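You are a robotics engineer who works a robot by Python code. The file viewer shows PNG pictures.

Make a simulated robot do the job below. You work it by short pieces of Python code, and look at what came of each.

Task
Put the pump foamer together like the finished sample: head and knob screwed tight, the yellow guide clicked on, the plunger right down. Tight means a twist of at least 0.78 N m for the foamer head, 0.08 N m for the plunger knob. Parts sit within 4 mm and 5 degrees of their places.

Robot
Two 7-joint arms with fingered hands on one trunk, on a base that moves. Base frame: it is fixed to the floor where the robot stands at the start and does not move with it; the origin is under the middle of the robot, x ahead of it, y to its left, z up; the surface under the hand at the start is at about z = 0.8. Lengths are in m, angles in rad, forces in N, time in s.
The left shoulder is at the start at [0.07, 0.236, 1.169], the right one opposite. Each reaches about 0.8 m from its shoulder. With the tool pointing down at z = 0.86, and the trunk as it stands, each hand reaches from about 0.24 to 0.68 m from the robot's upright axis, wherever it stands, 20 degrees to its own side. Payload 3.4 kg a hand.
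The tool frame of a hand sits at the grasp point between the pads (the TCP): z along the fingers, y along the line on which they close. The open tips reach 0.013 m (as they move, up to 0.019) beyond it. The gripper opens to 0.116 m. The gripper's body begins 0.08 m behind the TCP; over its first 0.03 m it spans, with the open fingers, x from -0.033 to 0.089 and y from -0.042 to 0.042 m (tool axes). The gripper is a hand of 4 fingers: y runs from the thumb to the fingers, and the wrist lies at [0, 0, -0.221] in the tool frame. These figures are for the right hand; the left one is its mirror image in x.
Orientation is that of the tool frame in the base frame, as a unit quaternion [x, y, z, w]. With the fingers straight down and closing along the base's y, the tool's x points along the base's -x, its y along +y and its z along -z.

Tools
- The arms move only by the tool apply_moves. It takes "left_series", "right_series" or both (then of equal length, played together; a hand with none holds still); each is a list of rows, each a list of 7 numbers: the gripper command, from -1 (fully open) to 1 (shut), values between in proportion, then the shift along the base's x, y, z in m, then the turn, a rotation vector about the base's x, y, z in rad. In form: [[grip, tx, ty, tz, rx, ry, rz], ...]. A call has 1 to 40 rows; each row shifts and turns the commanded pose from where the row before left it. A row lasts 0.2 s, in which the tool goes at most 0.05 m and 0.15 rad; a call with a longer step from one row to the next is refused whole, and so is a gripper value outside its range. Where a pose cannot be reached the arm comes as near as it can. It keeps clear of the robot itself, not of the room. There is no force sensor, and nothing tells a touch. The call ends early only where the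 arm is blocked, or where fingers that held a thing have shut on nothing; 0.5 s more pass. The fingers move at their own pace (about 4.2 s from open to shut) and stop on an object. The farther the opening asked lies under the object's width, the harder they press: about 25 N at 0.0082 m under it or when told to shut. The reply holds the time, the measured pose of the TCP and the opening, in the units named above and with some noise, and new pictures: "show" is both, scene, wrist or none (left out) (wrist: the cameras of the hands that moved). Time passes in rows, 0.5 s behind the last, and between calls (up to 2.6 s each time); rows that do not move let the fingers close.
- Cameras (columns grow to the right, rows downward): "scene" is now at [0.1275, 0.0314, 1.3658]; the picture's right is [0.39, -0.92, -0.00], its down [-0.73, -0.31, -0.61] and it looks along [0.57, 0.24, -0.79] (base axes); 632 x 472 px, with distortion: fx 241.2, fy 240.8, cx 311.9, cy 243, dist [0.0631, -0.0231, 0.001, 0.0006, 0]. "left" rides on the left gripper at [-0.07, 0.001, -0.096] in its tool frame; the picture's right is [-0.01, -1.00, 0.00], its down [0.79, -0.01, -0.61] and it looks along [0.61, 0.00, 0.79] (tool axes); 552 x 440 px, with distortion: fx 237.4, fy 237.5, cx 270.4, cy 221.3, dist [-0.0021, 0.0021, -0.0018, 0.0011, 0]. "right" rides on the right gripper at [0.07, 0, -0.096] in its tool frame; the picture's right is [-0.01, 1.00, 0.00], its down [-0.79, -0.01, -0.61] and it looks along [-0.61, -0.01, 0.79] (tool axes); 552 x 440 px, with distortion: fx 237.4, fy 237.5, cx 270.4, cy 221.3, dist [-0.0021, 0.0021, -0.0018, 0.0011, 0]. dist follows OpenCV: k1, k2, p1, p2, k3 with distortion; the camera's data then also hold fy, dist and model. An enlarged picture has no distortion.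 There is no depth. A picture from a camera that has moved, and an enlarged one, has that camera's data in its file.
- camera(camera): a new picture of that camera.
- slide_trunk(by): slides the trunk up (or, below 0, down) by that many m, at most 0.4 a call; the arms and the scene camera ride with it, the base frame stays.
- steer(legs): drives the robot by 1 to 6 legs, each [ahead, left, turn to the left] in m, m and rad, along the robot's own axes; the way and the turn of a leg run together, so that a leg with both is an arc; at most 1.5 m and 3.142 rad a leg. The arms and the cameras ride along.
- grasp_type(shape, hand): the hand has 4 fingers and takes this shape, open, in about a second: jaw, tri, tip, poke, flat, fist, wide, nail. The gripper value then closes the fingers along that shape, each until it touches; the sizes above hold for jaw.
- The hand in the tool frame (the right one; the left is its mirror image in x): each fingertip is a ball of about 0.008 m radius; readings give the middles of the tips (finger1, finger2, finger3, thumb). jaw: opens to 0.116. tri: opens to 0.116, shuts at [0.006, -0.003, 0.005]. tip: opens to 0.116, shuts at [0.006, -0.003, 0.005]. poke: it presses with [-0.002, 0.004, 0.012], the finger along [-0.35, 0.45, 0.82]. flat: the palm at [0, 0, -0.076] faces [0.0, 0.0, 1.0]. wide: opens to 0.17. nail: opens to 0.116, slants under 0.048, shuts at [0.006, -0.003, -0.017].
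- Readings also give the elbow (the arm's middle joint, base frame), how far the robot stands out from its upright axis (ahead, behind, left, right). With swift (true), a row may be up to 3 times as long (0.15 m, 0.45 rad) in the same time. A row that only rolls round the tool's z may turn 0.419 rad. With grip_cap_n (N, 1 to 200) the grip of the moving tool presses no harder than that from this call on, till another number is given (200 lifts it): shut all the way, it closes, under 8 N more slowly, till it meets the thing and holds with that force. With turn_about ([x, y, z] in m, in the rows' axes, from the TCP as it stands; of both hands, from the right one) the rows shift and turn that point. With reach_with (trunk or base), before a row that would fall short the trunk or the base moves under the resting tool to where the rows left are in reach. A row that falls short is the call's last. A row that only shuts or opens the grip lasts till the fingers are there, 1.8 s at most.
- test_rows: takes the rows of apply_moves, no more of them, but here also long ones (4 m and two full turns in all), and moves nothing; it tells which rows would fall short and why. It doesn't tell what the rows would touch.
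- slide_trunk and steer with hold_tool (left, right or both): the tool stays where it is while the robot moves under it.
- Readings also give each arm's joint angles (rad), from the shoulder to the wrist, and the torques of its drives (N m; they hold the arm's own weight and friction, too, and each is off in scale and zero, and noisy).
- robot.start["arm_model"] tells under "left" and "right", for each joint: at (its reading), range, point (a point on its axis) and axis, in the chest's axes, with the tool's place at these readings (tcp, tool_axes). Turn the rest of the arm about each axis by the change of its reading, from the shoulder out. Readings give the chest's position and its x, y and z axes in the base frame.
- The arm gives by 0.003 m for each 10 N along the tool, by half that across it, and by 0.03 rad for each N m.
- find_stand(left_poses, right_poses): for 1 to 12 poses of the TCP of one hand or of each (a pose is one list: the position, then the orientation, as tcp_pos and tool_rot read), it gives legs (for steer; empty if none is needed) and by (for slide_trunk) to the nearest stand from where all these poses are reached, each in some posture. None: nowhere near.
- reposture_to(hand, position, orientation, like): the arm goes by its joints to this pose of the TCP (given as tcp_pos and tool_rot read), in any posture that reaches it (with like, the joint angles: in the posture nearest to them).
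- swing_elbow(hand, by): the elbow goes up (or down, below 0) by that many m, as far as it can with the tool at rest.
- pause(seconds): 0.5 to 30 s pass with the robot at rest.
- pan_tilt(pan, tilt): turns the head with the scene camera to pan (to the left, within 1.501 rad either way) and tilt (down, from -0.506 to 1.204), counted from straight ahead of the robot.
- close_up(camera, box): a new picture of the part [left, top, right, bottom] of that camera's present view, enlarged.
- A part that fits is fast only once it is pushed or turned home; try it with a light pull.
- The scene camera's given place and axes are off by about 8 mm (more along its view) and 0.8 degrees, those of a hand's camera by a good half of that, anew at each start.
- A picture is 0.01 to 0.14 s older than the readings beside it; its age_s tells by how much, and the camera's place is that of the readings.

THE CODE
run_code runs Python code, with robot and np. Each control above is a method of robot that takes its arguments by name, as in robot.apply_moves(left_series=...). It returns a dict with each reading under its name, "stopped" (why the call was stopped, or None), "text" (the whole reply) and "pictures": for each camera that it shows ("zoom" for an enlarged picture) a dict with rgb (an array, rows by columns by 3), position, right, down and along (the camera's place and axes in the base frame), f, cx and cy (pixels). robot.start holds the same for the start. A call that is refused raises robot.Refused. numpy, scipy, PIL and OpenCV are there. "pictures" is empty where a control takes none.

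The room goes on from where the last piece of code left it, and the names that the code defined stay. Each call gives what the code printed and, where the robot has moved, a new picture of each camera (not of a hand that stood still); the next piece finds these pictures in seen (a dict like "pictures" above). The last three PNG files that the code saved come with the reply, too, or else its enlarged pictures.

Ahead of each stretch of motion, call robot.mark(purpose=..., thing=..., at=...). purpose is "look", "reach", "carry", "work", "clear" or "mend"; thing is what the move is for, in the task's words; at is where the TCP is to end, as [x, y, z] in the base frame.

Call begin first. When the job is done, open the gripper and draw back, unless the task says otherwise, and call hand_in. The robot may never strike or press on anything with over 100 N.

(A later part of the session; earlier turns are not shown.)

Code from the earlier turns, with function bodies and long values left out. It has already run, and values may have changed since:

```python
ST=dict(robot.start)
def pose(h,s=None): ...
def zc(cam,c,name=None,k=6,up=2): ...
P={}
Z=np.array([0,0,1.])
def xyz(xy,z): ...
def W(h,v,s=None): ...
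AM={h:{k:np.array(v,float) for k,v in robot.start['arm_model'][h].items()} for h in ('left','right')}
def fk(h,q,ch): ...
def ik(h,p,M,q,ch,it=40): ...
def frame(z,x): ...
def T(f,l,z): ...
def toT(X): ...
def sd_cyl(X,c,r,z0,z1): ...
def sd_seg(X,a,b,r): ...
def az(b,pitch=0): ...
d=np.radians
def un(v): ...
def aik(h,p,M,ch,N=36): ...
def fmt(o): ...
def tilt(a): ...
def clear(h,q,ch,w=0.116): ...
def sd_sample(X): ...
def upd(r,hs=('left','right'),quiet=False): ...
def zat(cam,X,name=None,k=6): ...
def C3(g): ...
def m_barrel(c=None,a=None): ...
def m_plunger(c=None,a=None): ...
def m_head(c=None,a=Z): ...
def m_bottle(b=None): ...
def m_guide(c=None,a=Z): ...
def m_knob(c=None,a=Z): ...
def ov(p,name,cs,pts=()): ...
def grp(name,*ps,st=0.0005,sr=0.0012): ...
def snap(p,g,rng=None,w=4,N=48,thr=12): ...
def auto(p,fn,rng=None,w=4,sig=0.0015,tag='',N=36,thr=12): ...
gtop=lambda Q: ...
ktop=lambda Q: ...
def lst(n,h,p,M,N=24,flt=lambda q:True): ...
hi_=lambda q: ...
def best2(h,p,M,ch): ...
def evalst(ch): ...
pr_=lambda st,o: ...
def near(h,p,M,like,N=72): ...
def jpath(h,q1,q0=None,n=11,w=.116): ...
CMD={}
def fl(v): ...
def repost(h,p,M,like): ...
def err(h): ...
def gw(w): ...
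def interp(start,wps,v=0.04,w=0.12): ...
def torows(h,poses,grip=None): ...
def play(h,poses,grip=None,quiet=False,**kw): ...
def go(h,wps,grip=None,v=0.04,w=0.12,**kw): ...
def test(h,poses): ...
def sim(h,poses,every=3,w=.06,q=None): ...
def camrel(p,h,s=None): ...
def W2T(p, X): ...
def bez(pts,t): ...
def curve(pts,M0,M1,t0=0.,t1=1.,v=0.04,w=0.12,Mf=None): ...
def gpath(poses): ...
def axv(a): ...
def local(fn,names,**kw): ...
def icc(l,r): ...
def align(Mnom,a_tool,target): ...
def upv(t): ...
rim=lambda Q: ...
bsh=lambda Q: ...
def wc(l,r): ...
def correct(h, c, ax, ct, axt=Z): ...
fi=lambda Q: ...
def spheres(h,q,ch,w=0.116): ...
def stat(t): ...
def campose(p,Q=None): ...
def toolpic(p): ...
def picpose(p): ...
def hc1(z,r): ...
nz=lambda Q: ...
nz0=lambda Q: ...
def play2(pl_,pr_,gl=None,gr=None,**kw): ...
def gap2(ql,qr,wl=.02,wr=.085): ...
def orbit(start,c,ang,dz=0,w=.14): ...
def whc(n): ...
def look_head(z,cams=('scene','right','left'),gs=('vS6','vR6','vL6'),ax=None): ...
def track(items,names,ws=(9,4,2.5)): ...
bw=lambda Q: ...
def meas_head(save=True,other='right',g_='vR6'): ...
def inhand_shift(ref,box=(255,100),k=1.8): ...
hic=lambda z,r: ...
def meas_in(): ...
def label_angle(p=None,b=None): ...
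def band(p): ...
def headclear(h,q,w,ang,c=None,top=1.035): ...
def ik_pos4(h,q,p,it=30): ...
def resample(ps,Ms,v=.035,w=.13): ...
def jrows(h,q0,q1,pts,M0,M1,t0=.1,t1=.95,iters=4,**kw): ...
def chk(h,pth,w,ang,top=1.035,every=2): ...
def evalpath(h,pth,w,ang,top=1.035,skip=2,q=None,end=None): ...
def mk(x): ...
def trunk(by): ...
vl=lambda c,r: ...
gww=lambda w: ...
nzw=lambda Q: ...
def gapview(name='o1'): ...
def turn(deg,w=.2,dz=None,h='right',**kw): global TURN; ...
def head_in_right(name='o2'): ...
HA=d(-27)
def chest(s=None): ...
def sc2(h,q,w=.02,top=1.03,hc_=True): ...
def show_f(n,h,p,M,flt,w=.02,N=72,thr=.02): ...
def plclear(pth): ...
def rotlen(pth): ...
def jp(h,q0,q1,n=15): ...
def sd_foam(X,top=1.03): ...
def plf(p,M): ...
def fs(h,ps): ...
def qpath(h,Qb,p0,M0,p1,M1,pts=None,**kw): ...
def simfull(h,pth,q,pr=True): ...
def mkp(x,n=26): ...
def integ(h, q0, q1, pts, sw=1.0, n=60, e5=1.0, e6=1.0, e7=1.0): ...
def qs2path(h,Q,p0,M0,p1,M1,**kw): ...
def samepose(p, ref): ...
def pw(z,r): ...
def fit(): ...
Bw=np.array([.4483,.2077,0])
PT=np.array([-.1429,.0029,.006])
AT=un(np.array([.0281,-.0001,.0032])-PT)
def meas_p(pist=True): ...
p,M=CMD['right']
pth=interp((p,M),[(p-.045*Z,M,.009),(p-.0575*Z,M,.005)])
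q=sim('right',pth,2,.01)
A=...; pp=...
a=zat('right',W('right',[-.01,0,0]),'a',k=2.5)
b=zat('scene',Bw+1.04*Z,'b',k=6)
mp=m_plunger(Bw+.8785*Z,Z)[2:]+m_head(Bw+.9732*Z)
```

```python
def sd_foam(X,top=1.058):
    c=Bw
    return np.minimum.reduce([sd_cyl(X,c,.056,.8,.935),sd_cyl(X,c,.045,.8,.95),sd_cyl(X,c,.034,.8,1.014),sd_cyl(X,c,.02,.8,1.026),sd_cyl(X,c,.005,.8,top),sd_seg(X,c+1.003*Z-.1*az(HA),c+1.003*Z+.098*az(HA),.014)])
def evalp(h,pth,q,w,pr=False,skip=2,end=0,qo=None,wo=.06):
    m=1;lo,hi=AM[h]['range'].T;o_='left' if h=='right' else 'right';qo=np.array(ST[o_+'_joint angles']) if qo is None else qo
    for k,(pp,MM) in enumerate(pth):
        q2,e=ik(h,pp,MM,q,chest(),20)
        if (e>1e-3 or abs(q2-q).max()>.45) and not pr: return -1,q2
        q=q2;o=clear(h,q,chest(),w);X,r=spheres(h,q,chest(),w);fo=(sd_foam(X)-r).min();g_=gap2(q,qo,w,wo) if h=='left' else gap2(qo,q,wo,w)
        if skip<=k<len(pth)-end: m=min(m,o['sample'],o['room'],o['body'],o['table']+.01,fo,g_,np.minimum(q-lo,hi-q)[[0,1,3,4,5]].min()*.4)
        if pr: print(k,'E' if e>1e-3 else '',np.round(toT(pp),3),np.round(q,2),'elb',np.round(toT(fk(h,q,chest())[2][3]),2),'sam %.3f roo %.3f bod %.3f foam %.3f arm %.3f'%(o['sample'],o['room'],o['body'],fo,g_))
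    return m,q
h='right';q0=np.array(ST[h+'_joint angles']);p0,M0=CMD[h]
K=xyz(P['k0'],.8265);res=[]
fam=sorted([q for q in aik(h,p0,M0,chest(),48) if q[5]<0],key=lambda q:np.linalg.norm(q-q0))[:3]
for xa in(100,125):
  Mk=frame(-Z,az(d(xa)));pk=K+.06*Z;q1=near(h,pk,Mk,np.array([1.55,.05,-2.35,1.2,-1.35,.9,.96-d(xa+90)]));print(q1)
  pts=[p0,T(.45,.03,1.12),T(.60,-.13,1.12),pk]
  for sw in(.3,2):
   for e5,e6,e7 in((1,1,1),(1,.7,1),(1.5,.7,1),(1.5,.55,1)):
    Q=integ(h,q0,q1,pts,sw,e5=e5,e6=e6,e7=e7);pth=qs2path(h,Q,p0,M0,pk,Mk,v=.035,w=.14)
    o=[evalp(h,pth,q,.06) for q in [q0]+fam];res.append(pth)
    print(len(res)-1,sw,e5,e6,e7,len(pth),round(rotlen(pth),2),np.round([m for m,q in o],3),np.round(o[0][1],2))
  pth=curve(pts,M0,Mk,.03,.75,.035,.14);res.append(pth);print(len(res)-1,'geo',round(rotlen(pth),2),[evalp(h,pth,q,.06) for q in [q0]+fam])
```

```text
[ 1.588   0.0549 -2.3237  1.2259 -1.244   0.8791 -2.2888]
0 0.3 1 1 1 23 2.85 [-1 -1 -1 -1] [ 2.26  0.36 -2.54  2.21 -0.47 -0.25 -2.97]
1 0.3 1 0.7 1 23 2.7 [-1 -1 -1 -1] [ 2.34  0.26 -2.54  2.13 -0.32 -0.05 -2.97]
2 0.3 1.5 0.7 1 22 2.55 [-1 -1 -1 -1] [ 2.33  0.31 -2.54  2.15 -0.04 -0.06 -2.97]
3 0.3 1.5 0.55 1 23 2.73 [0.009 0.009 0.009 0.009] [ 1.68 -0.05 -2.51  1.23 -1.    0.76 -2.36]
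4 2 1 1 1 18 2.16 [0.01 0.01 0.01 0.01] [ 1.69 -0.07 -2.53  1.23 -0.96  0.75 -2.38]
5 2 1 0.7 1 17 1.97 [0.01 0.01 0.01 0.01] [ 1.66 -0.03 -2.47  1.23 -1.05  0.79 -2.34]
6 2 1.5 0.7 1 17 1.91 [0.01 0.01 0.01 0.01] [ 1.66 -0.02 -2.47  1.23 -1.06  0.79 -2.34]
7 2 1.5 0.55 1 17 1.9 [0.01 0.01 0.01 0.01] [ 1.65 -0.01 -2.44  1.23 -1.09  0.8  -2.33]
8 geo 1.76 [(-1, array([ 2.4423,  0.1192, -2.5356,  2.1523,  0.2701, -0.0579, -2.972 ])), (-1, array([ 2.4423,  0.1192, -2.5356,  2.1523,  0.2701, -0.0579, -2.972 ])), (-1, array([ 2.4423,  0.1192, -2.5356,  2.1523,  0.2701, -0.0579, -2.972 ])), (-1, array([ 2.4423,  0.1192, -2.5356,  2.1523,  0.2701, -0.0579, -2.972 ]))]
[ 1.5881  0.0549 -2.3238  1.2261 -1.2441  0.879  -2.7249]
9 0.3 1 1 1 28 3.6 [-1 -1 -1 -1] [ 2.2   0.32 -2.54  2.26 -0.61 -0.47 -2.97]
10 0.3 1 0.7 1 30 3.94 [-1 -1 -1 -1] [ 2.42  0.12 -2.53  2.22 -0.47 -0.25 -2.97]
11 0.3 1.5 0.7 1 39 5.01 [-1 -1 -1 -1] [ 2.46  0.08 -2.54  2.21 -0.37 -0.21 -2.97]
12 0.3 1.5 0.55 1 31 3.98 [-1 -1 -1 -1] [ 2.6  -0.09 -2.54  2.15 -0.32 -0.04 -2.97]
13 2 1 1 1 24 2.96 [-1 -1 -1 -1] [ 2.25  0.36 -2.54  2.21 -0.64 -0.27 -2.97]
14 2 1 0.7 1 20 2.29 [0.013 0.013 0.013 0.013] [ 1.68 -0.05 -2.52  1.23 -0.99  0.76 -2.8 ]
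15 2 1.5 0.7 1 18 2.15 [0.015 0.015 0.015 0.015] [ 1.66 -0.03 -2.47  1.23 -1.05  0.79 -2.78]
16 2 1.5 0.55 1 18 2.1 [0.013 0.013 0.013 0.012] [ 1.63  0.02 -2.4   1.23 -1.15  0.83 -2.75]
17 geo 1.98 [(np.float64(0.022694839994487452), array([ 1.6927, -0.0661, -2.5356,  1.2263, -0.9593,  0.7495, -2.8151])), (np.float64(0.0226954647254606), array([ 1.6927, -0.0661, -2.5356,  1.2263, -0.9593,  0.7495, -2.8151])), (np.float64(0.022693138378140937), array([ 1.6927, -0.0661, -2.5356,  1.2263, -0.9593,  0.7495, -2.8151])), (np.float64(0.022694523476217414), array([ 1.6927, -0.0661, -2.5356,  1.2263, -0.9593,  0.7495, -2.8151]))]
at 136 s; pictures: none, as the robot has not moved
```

```python
res=[]
for xa in(125,135):
  Mk=frame(-Z,az(d(xa)));pk=K+.06*Z;q1=near(h,pk,Mk,np.array([1.55,.05,-2.35,1.2,-1.35,.9,.96-d(xa+90)]));print(q1)
  pts=[p0,T(.46,.04,1.16),T(.60,-.16,1.17),T(.60,-.12,1.0),pk]
  for e5,e6,e7 in((1.5,.9,1),(1.5,.7,1),(2,.8,1.5),(2,.65,1.5)):
    Q=integ(h,q0,q1,pts,3,e5=e5,e6=e6,e7=e7);pth=qs2path(h,Q,p0,M0,pk,Mk,v=.035,w=.14)
    o=[evalp(h,pth,q,.05) for q in [q0]+fam];res.append(pth)
    print(len(res)-1,e5,e6,e7,len(pth),round(rotlen(pth),2),np.round([m for m,q in o],3),np.round(o[0][1],2))
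  for t1 in(.6,.75,.9):
    pth=curve(pts,M0,Mk,.05,t1,.035,.14);res.append(pth);o=[evalp(h,pth,q,.05) for q in [q0]+fam];print(len(res)-1,'geo',round(rotlen(pth),2),np.round([m for m,q in o],3),np.round(o[0][1],2))
evalp(h,res[5],q0,.05,True);evalp(h,res[3],q0,.05,True)
for i in range(7): print(i,robot.test_rows(right_series=torows(h,res[i]+[(K,res[i][-1][1])]))['text'][:200].split('\n')[0])
```

```text
[ 1.5881  0.0549 -2.3238  1.2261 -1.2441  0.879  -2.7249]
0 1.5 0.9 1 24 2.75 [-1 -1 -1 -1] [ 2.23  0.65 -2.54  2.14 -0.55 -0.02 -2.97]
1 1.5 0.7 1 20 2.34 [0.016 0.016 0.016 0.016] [ 1.58  0.07 -2.3   1.23 -1.27  0.89 -2.72]
2 2 0.8 1.5 21 2.41 [0.016 0.016 0.016 0.016] [ 1.59  0.05 -2.33  1.23 -1.24  0.88 -2.73]
3 2 0.65 1.5 19 2.16 [0.017 0.017 0.017 0.017] [ 1.56  0.08 -2.28  1.23 -1.3   0.91 -2.71]
4 geo 2.02 [0.025 0.025 0.025 0.025] [ 1.69 -0.07 -2.54  1.23 -0.96  0.75 -2.82]
5 geo 2.02 [0.029 0.029 0.029 0.029] [ 1.69 -0.07 -2.54  1.23 -0.96  0.75 -2.81]
6 geo 2.02 [0.029 0.029 0.029 0.029] [ 1.69 -0.07 -2.54  1.23 -0.96  0.75 -2.82]
[ 1.5881  0.055  -2.3238  1.2262 -1.2442  0.879  -2.8994]
7 1.5 0.9 1 25 2.95 [-1 -1 -1 -1] [ 2.19  0.68 -2.46  2.14 -1.79  0.13 -1.9 ]
8 1.5 0.7 1 21 2.42 [0.016 0.016 0.016 0.016] [ 1.58  0.07 -2.3   1.23 -1.27  0.89 -2.89]
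9 2 0.8 1.5 23 2.69 [0.016 0.016 0.016 0.016] [ 1.59  0.05 -2.33  1.23 -1.23  0.87 -2.9 ]
10 2 0.65 1.5 20 2.24 [0.017 0.017 0.017 0.017] [ 1.56  0.08 -2.28  1.23 -1.3   0.91 -2.89]
11 geo 2.12 [0.024 0.024 0.024 0.024] [ 1.67 -0.04 -2.49  1.23 -1.03  0.78 -2.96]
12 geo 2.12 [0.029 0.029 0.029 0.029] [ 1.67 -0.04 -2.49  1.23 -1.03  0.78 -2.96]
13 geo 2.12 [0.035 0.035 0.035 0.035] [ 1.66 -0.03 -2.47  1.23 -1.05  0.79 -2.95]
0  [0.483 0.064 1.074] [ 1.55  0.03 -2.41  2.08 -0.57 -1.5  -2.43] elb [ 0.44 -0.28  1.28] sam 0.047 roo 0.250 bod 0.058 foam 0.018 arm 0.078
1  [0.485 0.044 1.098] [ 1.73  0.13 -2.42  2.24 -0.52 -1.37 -2.45] elb [ 0.44 -0.31  1.33] sam 0.059 roo 0.268 bod 0.054 foam 0.019 arm 0.111
2  [0.491 0.027 1.111] [ 1.91  0.22 -2.46  2.32 -0.49 -1.19 -2.45] elb [ 0.43 -0.33  1.38] sam 0.061 roo 0.260 bod 0.071 foam 0.031 arm 0.134
3  [0.499 0.01  1.118] [ 2.07  0.29 -2.51  2.36 -0.5  -0.98 -2.43] elb [ 0.41 -0.35  1.42] sam 0.065 roo 0.252 bod 0.092 foam 0.047 arm 0.150
4  [ 0.507 -0.005  1.123] [ 2.17  0.37 -2.54  2.36 -0.52 -0.74 -2.46] elb [ 0.39 -0.37  1.44] sam 0.077 roo 0.243 bod 0.113 foam 0.064 arm 0.165
5  [ 0.516 -0.021  1.124] [ 2.24  0.47 -2.53  2.33 -0.52 -0.48 -2.54] elb [ 0.38 -0.4   1.45] sam 0.083 roo 0.233 bod 0.128 foam 0.082 arm 0.181
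6  [ 0.524 -0.034  1.124] [ 2.29  0.51 -2.54  2.28 -0.52 -0.27 -2.58] elb [ 0.37 -0.41  1.46] sam 0.085 roo 0.224 bod 0.140 foam 0.094 arm 0.195
7  [ 0.533 -0.048  1.121] [ 2.33  0.51 -2.53  2.21 -0.52 -0.07 -2.63] elb [ 0.36 -0.41  1.46] sam 0.093 roo 0.211 bod 0.150 foam 0.104 arm 0.206
8  [ 0.541 -0.059  1.116] [ 2.35  0.5  -2.53  2.13 -0.54  0.1  -2.66] elb [ 0.36 -0.4   1.47] sam 0.102 roo 0.198 bod 0.156 foam 0.114 arm 0.211
9  [ 0.549 -0.07   1.11 ] [ 2.34  0.46 -2.51  2.05 -0.57  0.25 -2.69] elb [ 0.36 -0.4   1.47] sam 0.102 roo 0.187 bod 0.160 foam 0.122 arm 0.216
10  [ 0.557 -0.081  1.101] [ 2.32  0.41 -2.5   1.96 -0.59  0.39 -2.73] elb [ 0.37 -0.38  1.47] sam 0.099 roo 0.176 bod 0.162 foam 0.116 arm 0.217
11  [ 0.564 -0.09   1.09 ] [ 2.3   0.35 -2.5   1.87 -0.61  0.51 -2.77] elb [ 0.38 -0.37  1.47] sam 0.098 roo 0.166 bod 0.157 foam 0.110 arm 0.214
12  [ 0.571 -0.098  1.076] [ 2.26  0.28 -2.5   1.78 -0.63  0.62 -2.81] elb [ 0.39 -0.35  1.46] sam 0.100 roo 0.157 bod 0.149 foam 0.102 arm 0.210
13  [ 0.578 -0.105  1.059] [ 2.22  0.19 -2.51  1.69 -0.66  0.7  -2.85] elb [ 0.4  -0.33  1.45] sam 0.104 roo 0.149 bod 0.141 foam 0.095 arm 0.204
14  [ 0.584 -0.11   1.037] [ 2.16  0.1  -2.53  1.59 -0.69  0.77 -2.89] elb [ 0.41 -0.3   1.44] sam 0.106 roo 0.142 bod 0.134 foam 0.088 arm 0.196
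15  [ 0.59  -0.112  1.004] [ 2.06  0.02 -2.54  1.48 -0.77  0.82 -2.89] elb [ 0.42 -0.28  1.42] sam 0.101 roo 0.137 bod 0.133 foam 0.086 arm 0.182
16  [ 0.592 -0.109  0.97 ] [ 1.95  0.   -2.53  1.42 -0.83  0.8  -2.87] elb [ 0.43 -0.27  1.39] sam 0.095 roo 0.135 bod 0.140 foam 0.073 arm 0.165
17  [ 0.592 -0.104  0.937] [ 1.85 -0.02 -2.53  1.35 -0.89  0.78 -2.84] elb [ 0.44 -0.27  1.36] sam 0.096 roo 0.135 bod 0.144 foam 0.049 arm 0.150
18  [ 0.59  -0.097  0.903] [ 1.75 -0.05 -2.54  1.27 -0.94  0.76 -2.82] elb [ 0.44 -0.26  1.33] sam 0.092 roo 0.137 bod 0.145 foam 0.032 arm 0.125
19  [ 0.588 -0.093  0.887] [ 1.69 -0.07 -2.54  1.23 -0.96  0.75 -2.81] elb [ 0.44 -0.26  1.32] sam 0.093 roo 0.138 bod 0.145 foam 0.029 arm 0.110
0  [0.484 0.068 1.062] [ 1.57  0.02 -2.43  2.06 -0.56 -1.43 -2.43] elb [ 0.44 -0.28  1.29] sam 0.043 roo 0.239 bod 0.066 foam 0.012 arm 0.067
1  [0.482 0.064 1.068] [ 1.69  0.05 -2.45  2.14 -0.53 -1.31 -2.45] elb [ 0.44 -0.29  1.32] sam 0.051 roo 0.247 bod 0.066 foam 0.015 arm 0.077
2  [0.483 0.061 1.079] [ 1.82  0.08 -2.47  2.19 -0.53 -1.16 -2.46] elb [ 0.44 -0.29  1.36] sam 0.055 roo 0.258 bod 0.077 foam 0.017 arm 0.091
3  [0.484 0.051 1.093] [ 1.97  0.14 -2.49  2.24 -0.56 -0.99 -2.44] elb [ 0.43 -0.31  1.4 ] sam 0.056 roo 0.265 bod 0.095 foam 0.019 arm 0.106
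4  [0.492 0.028 1.111] [ 2.12  0.26 -2.53  2.28 -0.7  -0.75 -2.32] elb [ 0.41 -0.34  1.43] sam 0.066 roo 0.256 bod 0.121 foam 0.038 arm 0.135
5  [ 0.505 -0.001  1.123] [ 2.14  0.47 -2.53  2.26 -0.93 -0.52 -2.14] elb [ 0.39 -0.4   1.43] sam 0.075 roo 0.241 bod 0.140 foam 0.065 arm 0.165
6  [ 0.523 -0.031  1.125] [ 2.15  0.63 -2.52  2.23 -1.14 -0.32 -1.99] elb [ 0.37 -0.44  1.42] sam 0.077 roo 0.222 bod 0.158 foam 0.093 arm 0.192
7  [ 0.541 -0.059  1.118] [ 2.14  0.73 -2.48  2.19 -1.31 -0.13 -1.89] elb [ 0.36 -0.46  1.41] sam 0.074 roo 0.204 bod 0.173 foam 0.115 arm 0.208
8  [ 0.558 -0.083  1.1  ] [ 2.07  0.8  -2.41  2.13 -1.4   0.04 -1.87] elb [ 0.35 -0.47  1.39] sam 0.074 roo 0.187 bod 0.185 foam 0.116 arm 0.208
9  [ 0.573 -0.099  1.075] [ 1.94  0.84 -2.28  2.05 -1.4   0.22 -1.98] elb [ 0.36 -0.48  1.36] sam 0.080 roo 0.172 bod 0.197 foam 0.108 arm 0.203
10  [ 0.581 -0.107  1.053] [ 1.9   0.78 -2.26  1.97 -1.36  0.33 -2.1 ] elb [ 0.37 -0.47  1.36] sam 0.085 roo 0.162 bod 0.204 foam 0.102 arm 0.198
11  [ 0.586 -0.111  1.032] [ 1.87  0.71 -2.25  1.89 -1.34  0.41 -2.18] elb [ 0.38 -0.45  1.36] sam 0.085 roo 0.154 bod 0.206 foam 0.099 arm 0.185
12  [ 0.589 -0.112  1.011] [ 1.84  0.63 -2.25  1.82 -1.33  0.49 -2.25] elb [ 0.39 -0.43  1.36] sam 0.087 roo 0.147 bod 0.206 foam 0.099 arm 0.173
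13  [ 0.591 -0.111  0.99 ] [ 1.81  0.54 -2.25  1.74 -1.32  0.57 -2.32] elb [ 0.41 -0.41  1.35] sam 0.089 roo 0.142 bod 0.199 foam 0.100 arm 0.162
14  [ 0.592 -0.109  0.968] [ 1.78  0.44 -2.25  1.65 -1.32  0.64 -2.4 ] elb [ 0.42 -0.39  1.34] sam 0.088 roo 0.138 bod 0.190 foam 0.098 arm 0.153
15  [ 0.592 -0.106  0.946] [ 1.73  0.34 -2.26  1.55 -1.32  0.71 -2.47] elb [ 0.43 -0.36  1.33] sam 0.085 roo 0.137 bod 0.181 foam 0.074 arm 0.145
16  [ 0.591 -0.102  0.923] [ 1.68  0.24 -2.26  1.44 -1.31  0.79 -2.56] elb [ 0.44 -0.33  1.32] sam 0.085 roo 0.136 bod 0.172 foam 0.051 arm 0.139
17  [ 0.59  -0.096  0.899] [ 1.61  0.13 -2.27  1.31 -1.3   0.87 -2.66] elb [ 0.44 -0.3   1.3 ] sam 0.090 roo 0.137 bod 0.161 foam 0.034 arm 0.125
18  [ 0.588 -0.093  0.887] [ 1.56  0.08 -2.28  1.23 -1.3   0.91 -2.71] elb [ 0.44 -0.29  1.29] sam 0.089 roo 0.138 bod 0.155 foam 0.029 arm 0.110
0 right hand would fall short: row 11, 12, 13, 14, 15, 16 (row 11: joint 3, 7 at its end (1 is at the shoulder); short by 0.012 m and 0.105 rad; another posture of the arm reaches the last pose; with re
1 every row is in reach
2 every row is in reach
3 every row is in reach
4 every row is in reach
5 every row is in reach
6 every row is in reach
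at 136 s; pictures: scene
```

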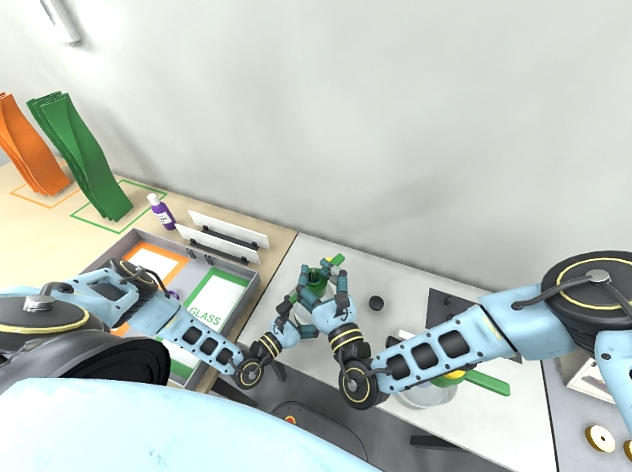

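```python
Mk=frame(-Z,az(d(125)));pk=K+.065*Z-.008*Mk[:,0]
ps=p0+.016*Z
pth=[(p0+.005*Z,M0),(ps,M0)]+curve([ps,T(.465,.05,1.16),T(.60,-.16,1.17),T(.605,-.125,1.0),pk],M0,Mk,.04,.75,.035,.14)
m,q=evalp(h,pth,q0,.05,skip=4);t_=robot.test_rows(right_series=torows(h,pth))['text'];print(m,q,t_[:60])
if m>.025 and t_.startswith('every'):
    robot.mark(purpose='reach',thing='plunger knob',at=fl(K))
    play(h,pth,gw(.062))
    a=zat('right',K,'a',k=3);b=zat('scene',T(.56,0,.9),'b',k=3)
    ov(a,'o1',m_knob());ov(b,'o2',m_knob()+m_guide()+mp)
```

```text
0.03285398673598031 [ 1.7049 -0.049  -2.5356  1.2303 -0.9502  0.7561 -2.8365] every row is in reach
right fingertips at the last pose, as 
! right joints allow a turn about the tool's z of [5.76, -0.175]
t 140.9 right p [0.5979 0.0716 0.8894] T [ 0.5936 -0.1012  0.8894] z [-0.003 -0.001 -1.   ] x [-0.779  0.626  0.001] w 0.061 
   q [1.503, 0.143, -2.157, 1.229, -1.422, 0.99, -2.709] elbT [ 0.44  -0.309  1.272] tau [14.3, 0.77, 4.39, -0.39, -0.05, -0.03, -0.1]
  err right [ 0.0011 -0.0012 -0.0021] [-0.0012  0.0025 -0.0051] chest z 1.308
  clr sam 0.083 tab 0.146 roo 0.133 bot 0.070 bod 0.160
at 141 s; pictures: scene, right, b.png, o1.png, o2.png
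```

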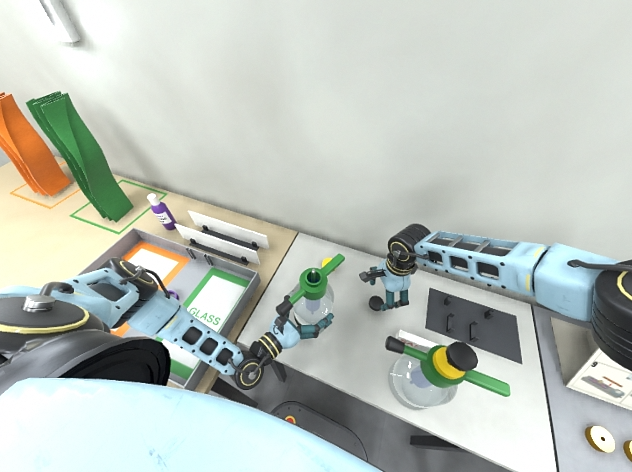

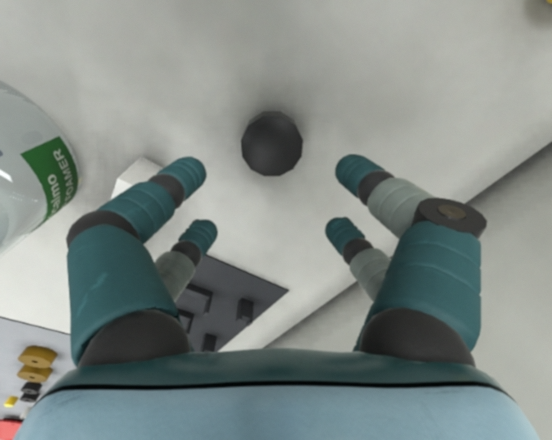

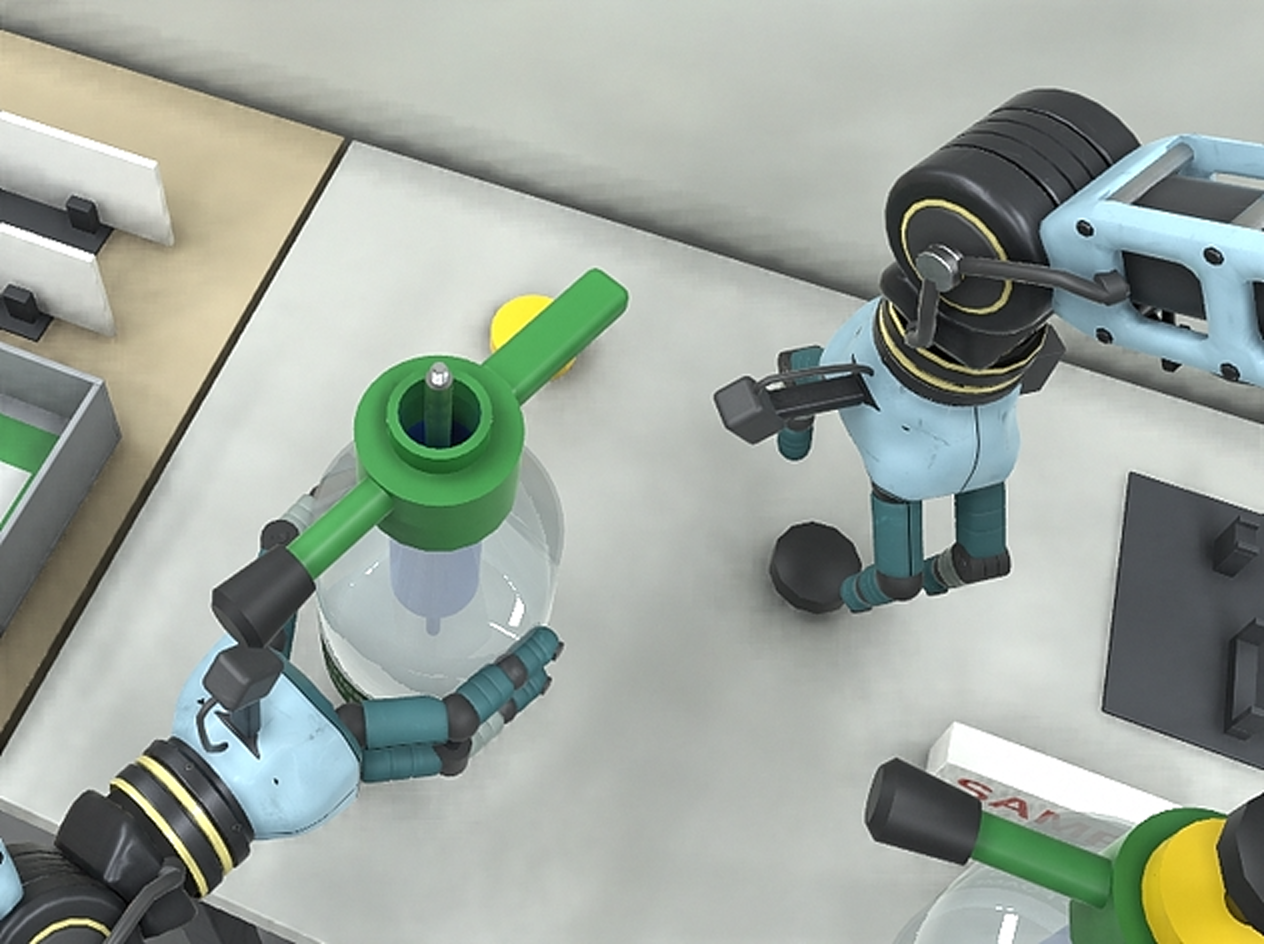

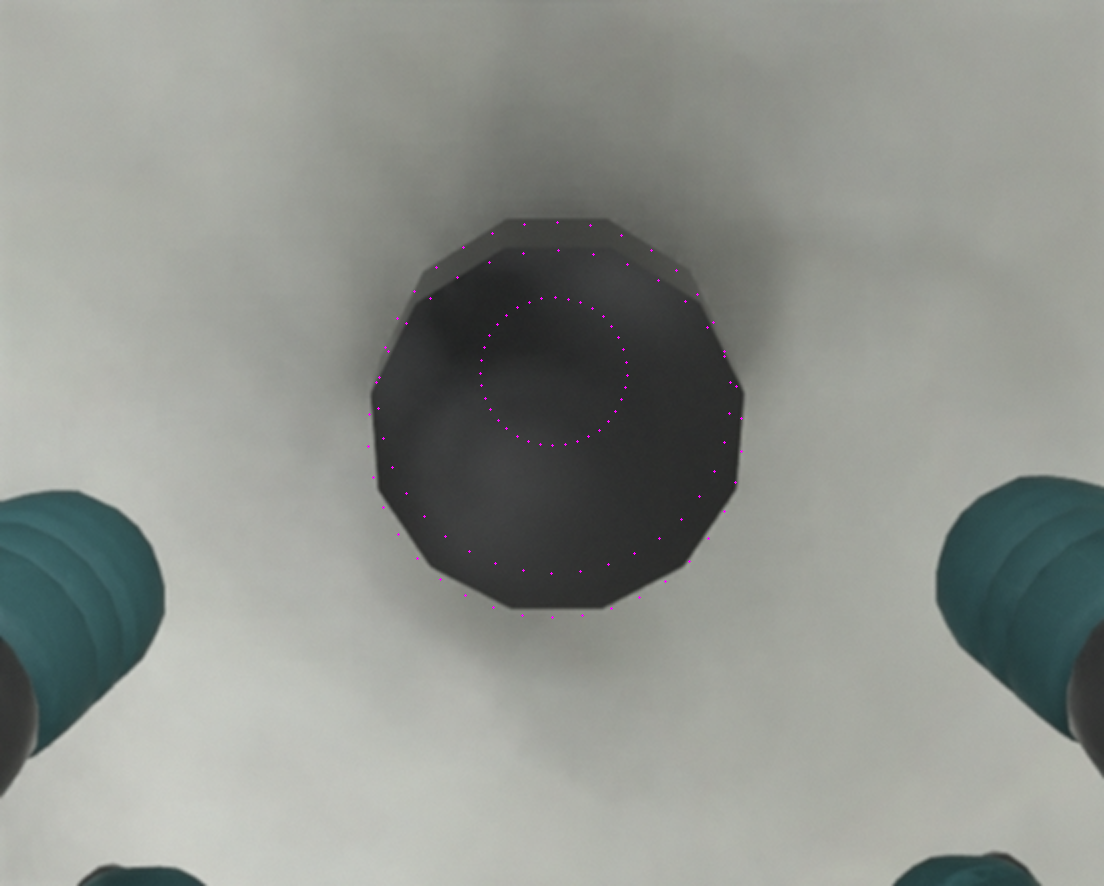

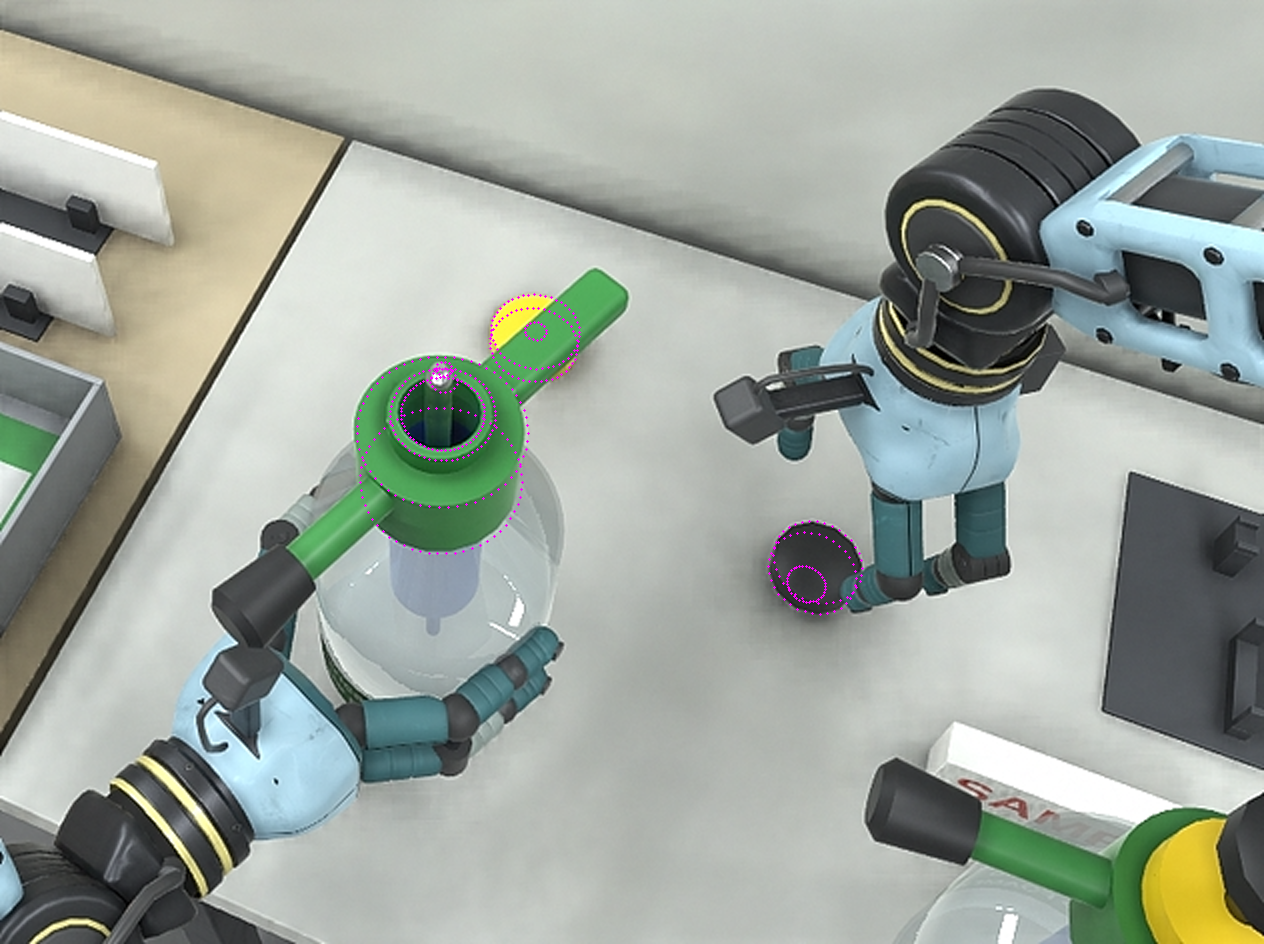

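```python
h='left';GT=np.array([.019,0,.005]);Gp=xyz(P['g0'],.8095)
for A_ in(-45,-60,-75):
  for pt_ in(50,65):
    Mg=frame(az(d(A_),d(pt_)),-Z)
    for n,X in(('pick',Gp),('put',Bw+1.025*Z)):
        fam=[q for q in aik(h,X-Mg@GT,Mg,chest(),24) if q[5]>0 and -2.2<q[2]<-.9]
        for q in fam[::2]:
            Xs,r=spheres(h,q,chest(),.06);print(A_,pt_,n,np.round(q,2),'elb',np.round(toT(fk(h,q,chest())[2][3]),2),'room %.3f foam %.3f'%(clear(h,q,chest(),.06)['room'],(sd_foam(Xs)-r)[:16].min()))
for A_ in(-60,-75,-90):
    Mr=frame(az(d(A_),0),-Z)
    for q in [q for q in aik(h,Bw+1.065*Z,Mr,chest(),24) if q[5]>0 and -2.2<q[2]<-.9][::2]: print('rod',A_,np.round(q,2),'elb',np.round(toT(fk(h,q,chest())[2][3]),2),fmt(clear(h,q,chest(),.03)))
```

```text
-45 50 pick [ 0.56  0.52 -0.94  1.18 -2.04  0.61 -2.03] elb [0.32 0.3  1.11] room 0.061 foam 0.047
-45 50 pick [ 0.9   0.62 -1.55  1.18 -1.77  0.34 -1.84] elb [0.37 0.32 1.16] room 0.061 foam 0.047
-45 50 pick [ 1.25  0.53 -2.17  1.18 -1.25  0.07 -1.91] elb [0.41 0.3  1.21] room 0.061 foam 0.047
-45 50 put [ 0.83  1.27 -1.24  2.48 -2.35  0.88 -1.01] elb [0.26 0.44 1.24] room 0.223 foam 0.035
-45 65 pick [ 0.72  0.41 -1.03  1.05 -2.16  0.88 -1.88] elb [0.36 0.27 1.12] room 0.057 foam 0.044
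-45 65 pick [ 1.02  0.48 -1.6   1.05 -1.8   0.65 -1.74] elb [0.39 0.28 1.17] room 0.057 foam 0.055
-45 65 pick [ 1.3   0.4  -2.17  1.05 -1.34  0.4  -1.74] elb [0.42 0.27 1.22] room 0.057 foam 0.059
-45 65 put [ 0.68  0.97 -0.92  2.36 -2.17  1.39 -1.16] elb [0.3  0.4  1.18] room 0.223 foam 0.032
-45 65 put [ 1.64  1.06 -1.91  2.36 -2.02  0.99 -0.91] elb [0.34 0.41 1.31] room 0.223 foam 0.032
-60 50 pick [ 0.74  0.53 -1.15  1.   -1.53  0.65 -2.57] elb [0.35 0.3  1.13] room 0.061 foam 0.070
-60 50 pick [ 1.04  0.56 -1.76  1.   -0.92  0.43 -2.72] elb [0.39 0.3  1.18] room 0.061 foam 0.070
-60 50 put [ 0.66  1.27 -1.    2.39 -1.99  0.83 -1.54] elb [0.26 0.44 1.23] room 0.229 foam 0.035
-60 65 pick [ 0.75  0.37 -0.98  0.94 -2.01  0.94 -2.3 ] elb [0.37 0.26 1.13] room 0.054 foam 0.056
-60 65 pick [ 1.    0.45 -1.54  0.94 -1.58  0.73 -2.23] elb [0.4  0.27 1.17] room 0.054 foam 0.068
-60 65 pick [ 1.26  0.39 -2.11  0.94 -1.02  0.51 -2.33] elb [0.42 0.26 1.21] room 0.054 foam 0.074
-60 65 put [ 1.07  1.09 -1.3   2.31 -1.93  1.16 -1.4 ] elb [0.31 0.41 1.24] room 0.229 foam 0.032
-75 50 pick [ 1.2   0.38 -2.19  0.73 -0.16  0.66  2.93] elb [0.41 0.26 1.2 ] room 0.056 foam 0.084
-75 50 put [ 0.63  1.22 -0.93  2.27 -1.68  0.91 -2.01] elb [0.26 0.43 1.22] room 0.225 foam 0.035
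-75 65 pick [ 0.79  0.3  -0.93  0.77 -1.92  1.04 -2.69] elb [0.38 0.24 1.13] room 0.052 foam 0.063
-75 65 pick [ 1.    0.37 -1.48  0.77 -1.44  0.86 -2.67] elb [0.4  0.25 1.17] room 0.052 foam 0.076
-75 65 pick [ 1.21  0.34 -2.03  0.77 -0.88  0.69 -2.77] elb [0.42 0.25 1.2 ] room 0.052 foam 0.081
-75 65 put [ 1.04  1.08 -1.25  2.24 -1.78  1.17 -1.76] elb [0.32 0.41 1.24] room 0.236 foam 0.032
rod -60 [ 1.22  1.38 -2.13  2.15  0.9   0.67  1.57] elb [0.25 0.45 1.27] sam 0.164 tab 0.198 roo 0.153 bot 0.049 bod 0.169
rod -75 [ 0.91  1.34 -1.69  1.97  0.32  0.76  2.16] elb [0.25 0.44 1.25] sam 0.168 tab 0.198 roo 0.153 bot 0.048 bod 0.189
rod -90 [ 0.88  1.22 -1.53  1.77 -0.    1.01  2.49] elb [0.27 0.43 1.23] sam 0.173 tab 0.198 roo 0.143 bot 0.047 bod 0.199
at 141 s; pictures: none, as the robot has not moved
```

```python
h='left';q00=np.array(ST[h+'_joint angles']);p00,M00=CMD[h]
back=un(M00[:,2]*[1,1,0]);pb=p00-.078*back+.008*Z
out=[(p00-s_*back+z_*Z,M00) for s_,z_ in((.006,0),(.022,.001),(.045,.002),(.067,.005),(.078,.008))]
m,q0=evalp(h,out,q00,.135,True)
Mg=frame(az(d(-50),d(56)),-Z);pgd=Gp-Mg@GT;ppg=pgd+.05*Z-.012*az(d(-50))
q1=near(h,ppg,Mg,np.array([.85,.65,-1.35,1.3,-1.85,.6,-1.9]));print(q1)
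fam=sorted([q for q in aik(h,pb,M00,chest(),48) if q[5]<0],key=lambda q:np.linalg.norm(q-q0))[:5];print(np.round([q[2] for q in fam],2))
pts=[pb,T(.385,.20,.90),T(.47,.27,.97),T(.62,.19,.94),ppg];res=[]
for sw in(.3,2):
  for e5,e6,e7 in((1,1,1),(1,1.3,1),(1,.8,1)):
    Q=integ(h,q0,q1,pts,sw,e5=e5,e6=e6,e7=e7);pth=qs2path(h,Q,pb,M00,ppg,Mg,v=.035,w=.14)
    o=[evalp(h,pth,q,.1,skip=1) for q in fam];res.append(pth)
    print(len(res)-1,sw,e5,e6,e7,len(pth),round(rotlen(pth),2),np.round([m for m,q in o],3),np.round(o[0][1],2))
for t0,t1 in((0,.7),(0,1),(.2,.9)):
    pth=curve(pts,M00,Mg,t0,t1,.035,.14);res.append(pth);o=[evalp(h,pth,q,.1,skip=1) for q in fam];print(len(res)-1,'geo',round(rotlen(pth),2),np.round([m for m,q in o],3),np.round(o[0][1],2))
evalp(h,res[3],q0,.1,True);evalp(h,res[7],q0,.1,True)
```

```text
0  [0.482 0.076 0.871] [ 0.56  0.78 -1.98  1.67 -1.38 -1.28 -2.36] elb [0.28 0.36 1.12] sam 0.149 roo 0.052 bod 0.154 foam 0.009 arm 0.114
1  [0.468 0.082 0.872] [ 0.54  0.81 -2.    1.69 -1.41 -1.31 -2.36] elb [0.27 0.36 1.12] sam 0.150 roo 0.048 bod 0.156 foam 0.011 arm 0.124
2  [0.446 0.091 0.873] [ 0.51  0.83 -2.02  1.72 -1.44 -1.35 -2.37] elb [0.27 0.37 1.12] sam 0.154 roo 0.042 bod 0.159 foam 0.019 arm 0.141
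3  [0.426 0.099 0.876] [ 0.49  0.87 -2.04  1.75 -1.48 -1.39 -2.37] elb [0.26 0.38 1.13] sam 0.159 roo 0.038 bod 0.162 foam 0.031 arm 0.157
4  [0.416 0.103 0.879] [ 0.47  0.88 -2.06  1.77 -1.49 -1.41 -2.38] elb [0.25 0.38 1.13] sam 0.162 roo 0.038 bod 0.163 foam 0.039 arm 0.165
[ 0.8783  0.6984 -1.3312  1.3435 -1.8648  0.6672 -1.8719]
[-2.   -2.18 -1.79 -2.34 -2.49]
0 0.3 1 1 1 13 1.01 [0.015 0.015 0.015 0.015 0.015] [ 1.13  0.71 -1.72  1.34 -1.68  0.5  -1.81]
1 0.3 1 1.3 1 13 1.04 [0.015 0.015 0.015 0.015 0.015] [ 1.55  0.52 -2.43  1.34 -0.89  0.15 -2.12]
2 0.3 1 0.8 1 14 1.03 [0.015 0.015 0.015 0.015 0.015] [ 1.14  0.71 -1.73  1.34 -1.67  0.49 -1.81]
3 2 1 1 1 13 1.06 [ 0.015  0.015 -1.     0.015  0.015] [ 1.27  0.68 -1.94  1.34 -1.55  0.39 -1.8 ]
4 2 1 1.3 1 13 1.12 [-1 -1 -1 -1 -1] [ 1.1   1.33 -1.93  1.94 -0.96 -0.16 -2.78]
5 2 1 0.8 1 14 1.06 [ 0.016 -1.     0.015 -1.    -1.   ] [ 0.98  0.71 -1.49  1.34 -1.79  0.6  -1.84]
6 geo 0.97 [-1 -1 -1 -1 -1] [ 0.89  1.61 -1.82  2.18 -0.9  -0.12 -2.84]
7 geo 0.98 [-1 -1 -1 -1 -1] [ 1.26  1.44 -2.09  2.03 -0.65 -0.11 -2.96]
8 geo 1.01 [-1 -1 -1 -1 -1] [ 1.36  1.4  -2.18  2.02 -0.62 -0.12 -2.96]
0  [0.412 0.115 0.882] [ 0.51  0.97 -2.08  1.85 -1.47 -1.34 -2.4 ] elb [0.25 0.39 1.15] sam 0.184 roo 0.039 bod 0.164 foam 0.028 arm 0.173
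1  [0.41  0.145 0.892] [ 0.6   1.16 -2.12  2.01 -1.44 -1.17 -2.41] elb [0.24 0.43 1.19] sam 0.206 roo 0.045 bod 0.161 foam 0.030 arm 0.186
2  [0.419 0.176 0.905] [ 0.71  1.35 -2.14  2.1  -1.48 -0.96 -2.36] elb [0.22 0.45 1.23] sam 0.229 roo 0.032 bod 0.170 foam 0.033 arm 0.196
3  [0.441 0.198 0.919] [ 0.82  1.49 -2.11  2.12 -1.55 -0.73 -2.27] elb [0.2  0.46 1.26] sam 0.247 roo 0.031 bod 0.187 foam 0.033 arm 0.199
4  [0.472 0.21  0.929] [ 0.92  1.55 -2.05  2.11 -1.63 -0.51 -2.19] elb [0.2  0.46 1.28] sam 0.259 roo 0.040 bod 0.202 foam 0.028 arm 0.194
5  [0.507 0.21  0.934] [ 0.99  1.53 -1.98  2.06 -1.67 -0.31 -2.12] elb [0.21 0.46 1.28] sam 0.264 roo 0.043 bod 0.214 foam 0.020 arm 0.183
6  [0.541 0.201 0.933] [ 1.06  1.45 -1.92  1.99 -1.7  -0.15 -2.06] elb [0.23 0.45 1.27] sam 0.266 roo 0.051 bod 0.225 foam 0.015 arm 0.169
7  [0.572 0.187 0.929] [ 1.35  1.31 -2.15  1.9  -1.86 -0.07 -1.81] elb [0.27 0.44 1.27] sam 0.266 roo 0.059 bod 0.235 foam 0.016 arm 0.155
8  [0.601 0.169 0.921] [ 1.5   1.14 -2.3   1.8  -1.8  -0.04 -1.74] elb [0.31 0.42 1.28] sam 0.266 roo 0.061 bod 0.242 foam 0.025 arm 0.142
9  [0.626 0.148 0.91 ] [ 1.29  1.06 -2.    1.71 -1.87  0.14 -1.66] elb [0.33 0.41 1.25] sam 0.265 roo 0.073 bod 0.238 foam 0.031 arm 0.132
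10  [0.648 0.124 0.897] [ 1.25  0.93 -1.93  1.6  -1.9   0.25 -1.57] elb [0.35 0.39 1.24] sam 0.259 roo 0.078 bod 0.233 foam 0.033 arm 0.111
11  [0.666 0.098 0.882] [ 1.28  0.76 -1.95  1.45 -1.74  0.33 -1.63] elb [0.38 0.35 1.23] sam 0.257 roo 0.060 bod 0.217 foam 0.043 arm 0.091
12  [0.673 0.084 0.874] [ 1.27  0.68 -1.94  1.34 -1.55  0.39 -1.8 ] elb [0.39 0.33 1.23] sam 0.256 roo 0.051 bod 0.207 foam 0.049 arm 0.083
0  [0.412 0.119 0.883] [ 0.49  0.95 -2.08  1.81 -1.51 -1.38 -2.36] elb [0.25 0.39 1.14] sam 0.187 roo 0.030 bod 0.169 foam 0.028 arm 0.175
1  [0.411 0.151 0.894] [ 0.56  1.11 -2.12  1.9  -1.55 -1.29 -2.33] elb [0.24 0.42 1.18] sam 0.211 roo 0.025 bod 0.167 foam 0.032 arm 0.190
2  [0.423 0.18  0.908] [ 0.68  1.29 -2.15  2.   -1.58 -1.1  -2.28] elb [0.23 0.44 1.22] sam 0.233 roo 0.024 bod 0.174 foam 0.034 arm 0.198
3  [0.446 0.201 0.922] [ 0.81  1.46 -2.13  2.08 -1.59 -0.82 -2.23] elb [0.21 0.45 1.26] sam 0.249 roo 0.027 bod 0.192 foam 0.031 arm 0.197
4  [0.477 0.21  0.931] [ 0.93  1.54 -2.06  2.12 -1.54 -0.52 -2.22] elb [0.2  0.46 1.28] sam 0.259 roo 0.040 bod 0.198 foam 0.025 arm 0.189
5  [0.511 0.209 0.934] [ 1.02  1.53 -1.97  2.09 -1.35 -0.26 -2.35] elb [0.21 0.46 1.28] sam 0.263 roo 0.041 bod 0.206 foam 0.018 arm 0.177
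6  [0.544 0.2   0.933] [ 1.31  1.43 -2.14  2.03 -0.7  -0.12 -2.91] elb [0.24 0.45 1.28] sam 0.265 roo 0.046 bod 0.217 foam 0.015 arm 0.163
7  [0.575 0.185 0.928] [ 1.69  1.21 -2.51  1.94 -0.46 -0.11 -2.96] elb [0.29 0.43 1.3 ] sam 0.265 roo 0.056 bod 0.230 foam 0.018 arm 0.149
8 E [0.602 0.167 0.921] [ 1.72  1.01 -2.54  1.83 -0.25 -0.08 -2.97] elb [0.34 0.41 1.31] sam 0.266 roo 0.068 bod 0.239 foam 0.025 arm 0.136
9 E [0.627 0.146 0.91 ] [ 1.7   0.84 -2.54  1.69 -0.18 -0.03 -2.97] elb [0.38 0.37 1.31] sam 0.264 roo 0.080 bod 0.233 foam 0.030 arm 0.131
10  [0.648 0.123 0.897] [ 1.68  0.67 -2.54  1.56 -0.9   0.04 -2.15] elb [0.4  0.34 1.31] sam 0.260 roo 0.077 bod 0.218 foam 0.034 arm 0.109
11  [0.666 0.098 0.883] [ 1.6   0.57 -2.47  1.42 -0.87  0.11 -2.14] elb [0.42 0.31 1.29] sam 0.257 roo 0.059 bod 0.206 foam 0.043 arm 0.091
12  [0.673 0.084 0.874] [ 1.55  0.51 -2.43  1.34 -0.86  0.15 -2.14] elb [0.42 0.3  1.28] sam 0.256 roo 0.051 bod 0.200 foam 0.049 arm 0.083
at 141 s; pictures: none, as the robot has not moved
```

```python
Mg=frame(az(d(-48),d(62)),-Z);pgd=Gp-Mg@GT;ppg=pgd+.045*Z-.008*az(d(-50))
q1=near(h,ppg,Mg,np.array([.9,.65,-1.35,1.3,-1.9,.8,-1.8]));print(q1)
pts=[pb,T(.375,.19,.905),T(.44,.29,1.0),T(.60,.26,.99),T(.67,.11,.94),ppg];res=[]
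for sw in(.1,.5):
  for e5,e6,e7 in((1,1,1),(.6,1,1),(1,.8,1),(.6,.8,.7),(.5,.7,.5)):
    Q=integ(h,q0,q1,pts,sw,e5=e5,e6=e6,e7=e7);pth=qs2path(h,Q,pb,M00,ppg,Mg,v=.032,w=.14)
    o=[evalp(h,pth,q,.09,skip=1) for q in [q0]+fam];res.append(pth)
    print(len(res)-1,sw,e5,e6,e7,len(pth),round(rotlen(pth),2),np.round([m for m,q in o],3),np.round(o[0][1],2),robot.test_rows(left_series=torows(h,out+pth+[(pgd,Mg)]))['text'][:70].split('\n')[0])
```

```text
[ 0.931   0.6243 -1.3671  1.2777 -1.9222  0.772  -1.7711]
0 0.1 1 1 1 17 1.17 [0.034 0.035 0.034 0.035 0.034 0.034] [ 1.08  0.63 -1.61  1.28 -1.8   0.67 -1.72] every row is in reach
1 0.1 0.6 1 1 17 1.17 [0.029 0.029 0.029 0.029 0.029 0.029] [ 1.06  0.64 -1.57  1.28 -1.82  0.68 -1.73] every row is in reach
2 0.1 1 0.8 1 17 1.18 [0.034 0.034 0.034 0.034 0.034 0.034] [ 1.14  0.63 -1.7   1.28 -1.75  0.62 -1.71] every row is in reach
3 0.1 0.6 0.8 0.7 17 1.18 [ 0.034  0.034  0.034  0.034 -1.    -1.   ] [ 1.13  0.63 -1.68  1.28 -1.76  0.63 -1.71] every row is in reach
4 0.1 0.5 0.7 0.5 17 1.21 [0.033 0.033 0.033 0.033 0.033 0.033] [ 1.18  0.63 -1.76  1.28 -1.71  0.6  -1.7 ] every row is in reach
5 0.5 1 1 1 17 1.17 [0.035 0.035 0.035 0.035 0.035 0.035] [ 1.06  0.64 -1.58  1.28 -1.81  0.68 -1.73] every row is in reach
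6 0.5 0.6 1 1 17 1.17 [0.03 0.03 0.03 0.03 0.03 0.03] [ 1.04  0.63 -1.54  1.28 -1.83  0.69 -1.73] every row is in reach
7 0.5 1 0.8 1 17 1.18 [0.034 0.034 0.034 0.034 0.034 0.034] [ 1.13  0.63 -1.68  1.28 -1.76  0.63 -1.71] every row is in reach
8 0.5 0.6 0.8 0.7 17 1.17 [ 0.034  0.034  0.034  0.034 -1.    -1.   ] [ 1.12  0.63 -1.66  1.28 -1.77  0.64 -1.71] every row is in reach
9 0.5 0.5 0.7 0.5 17 1.2 [0.033 0.033 0.033 0.033 0.033 0.033] [ 1.17  0.63 -1.76  1.28 -1.72  0.6  -1.7 ] every row is in reach
at 141 s; pictures: scene
```

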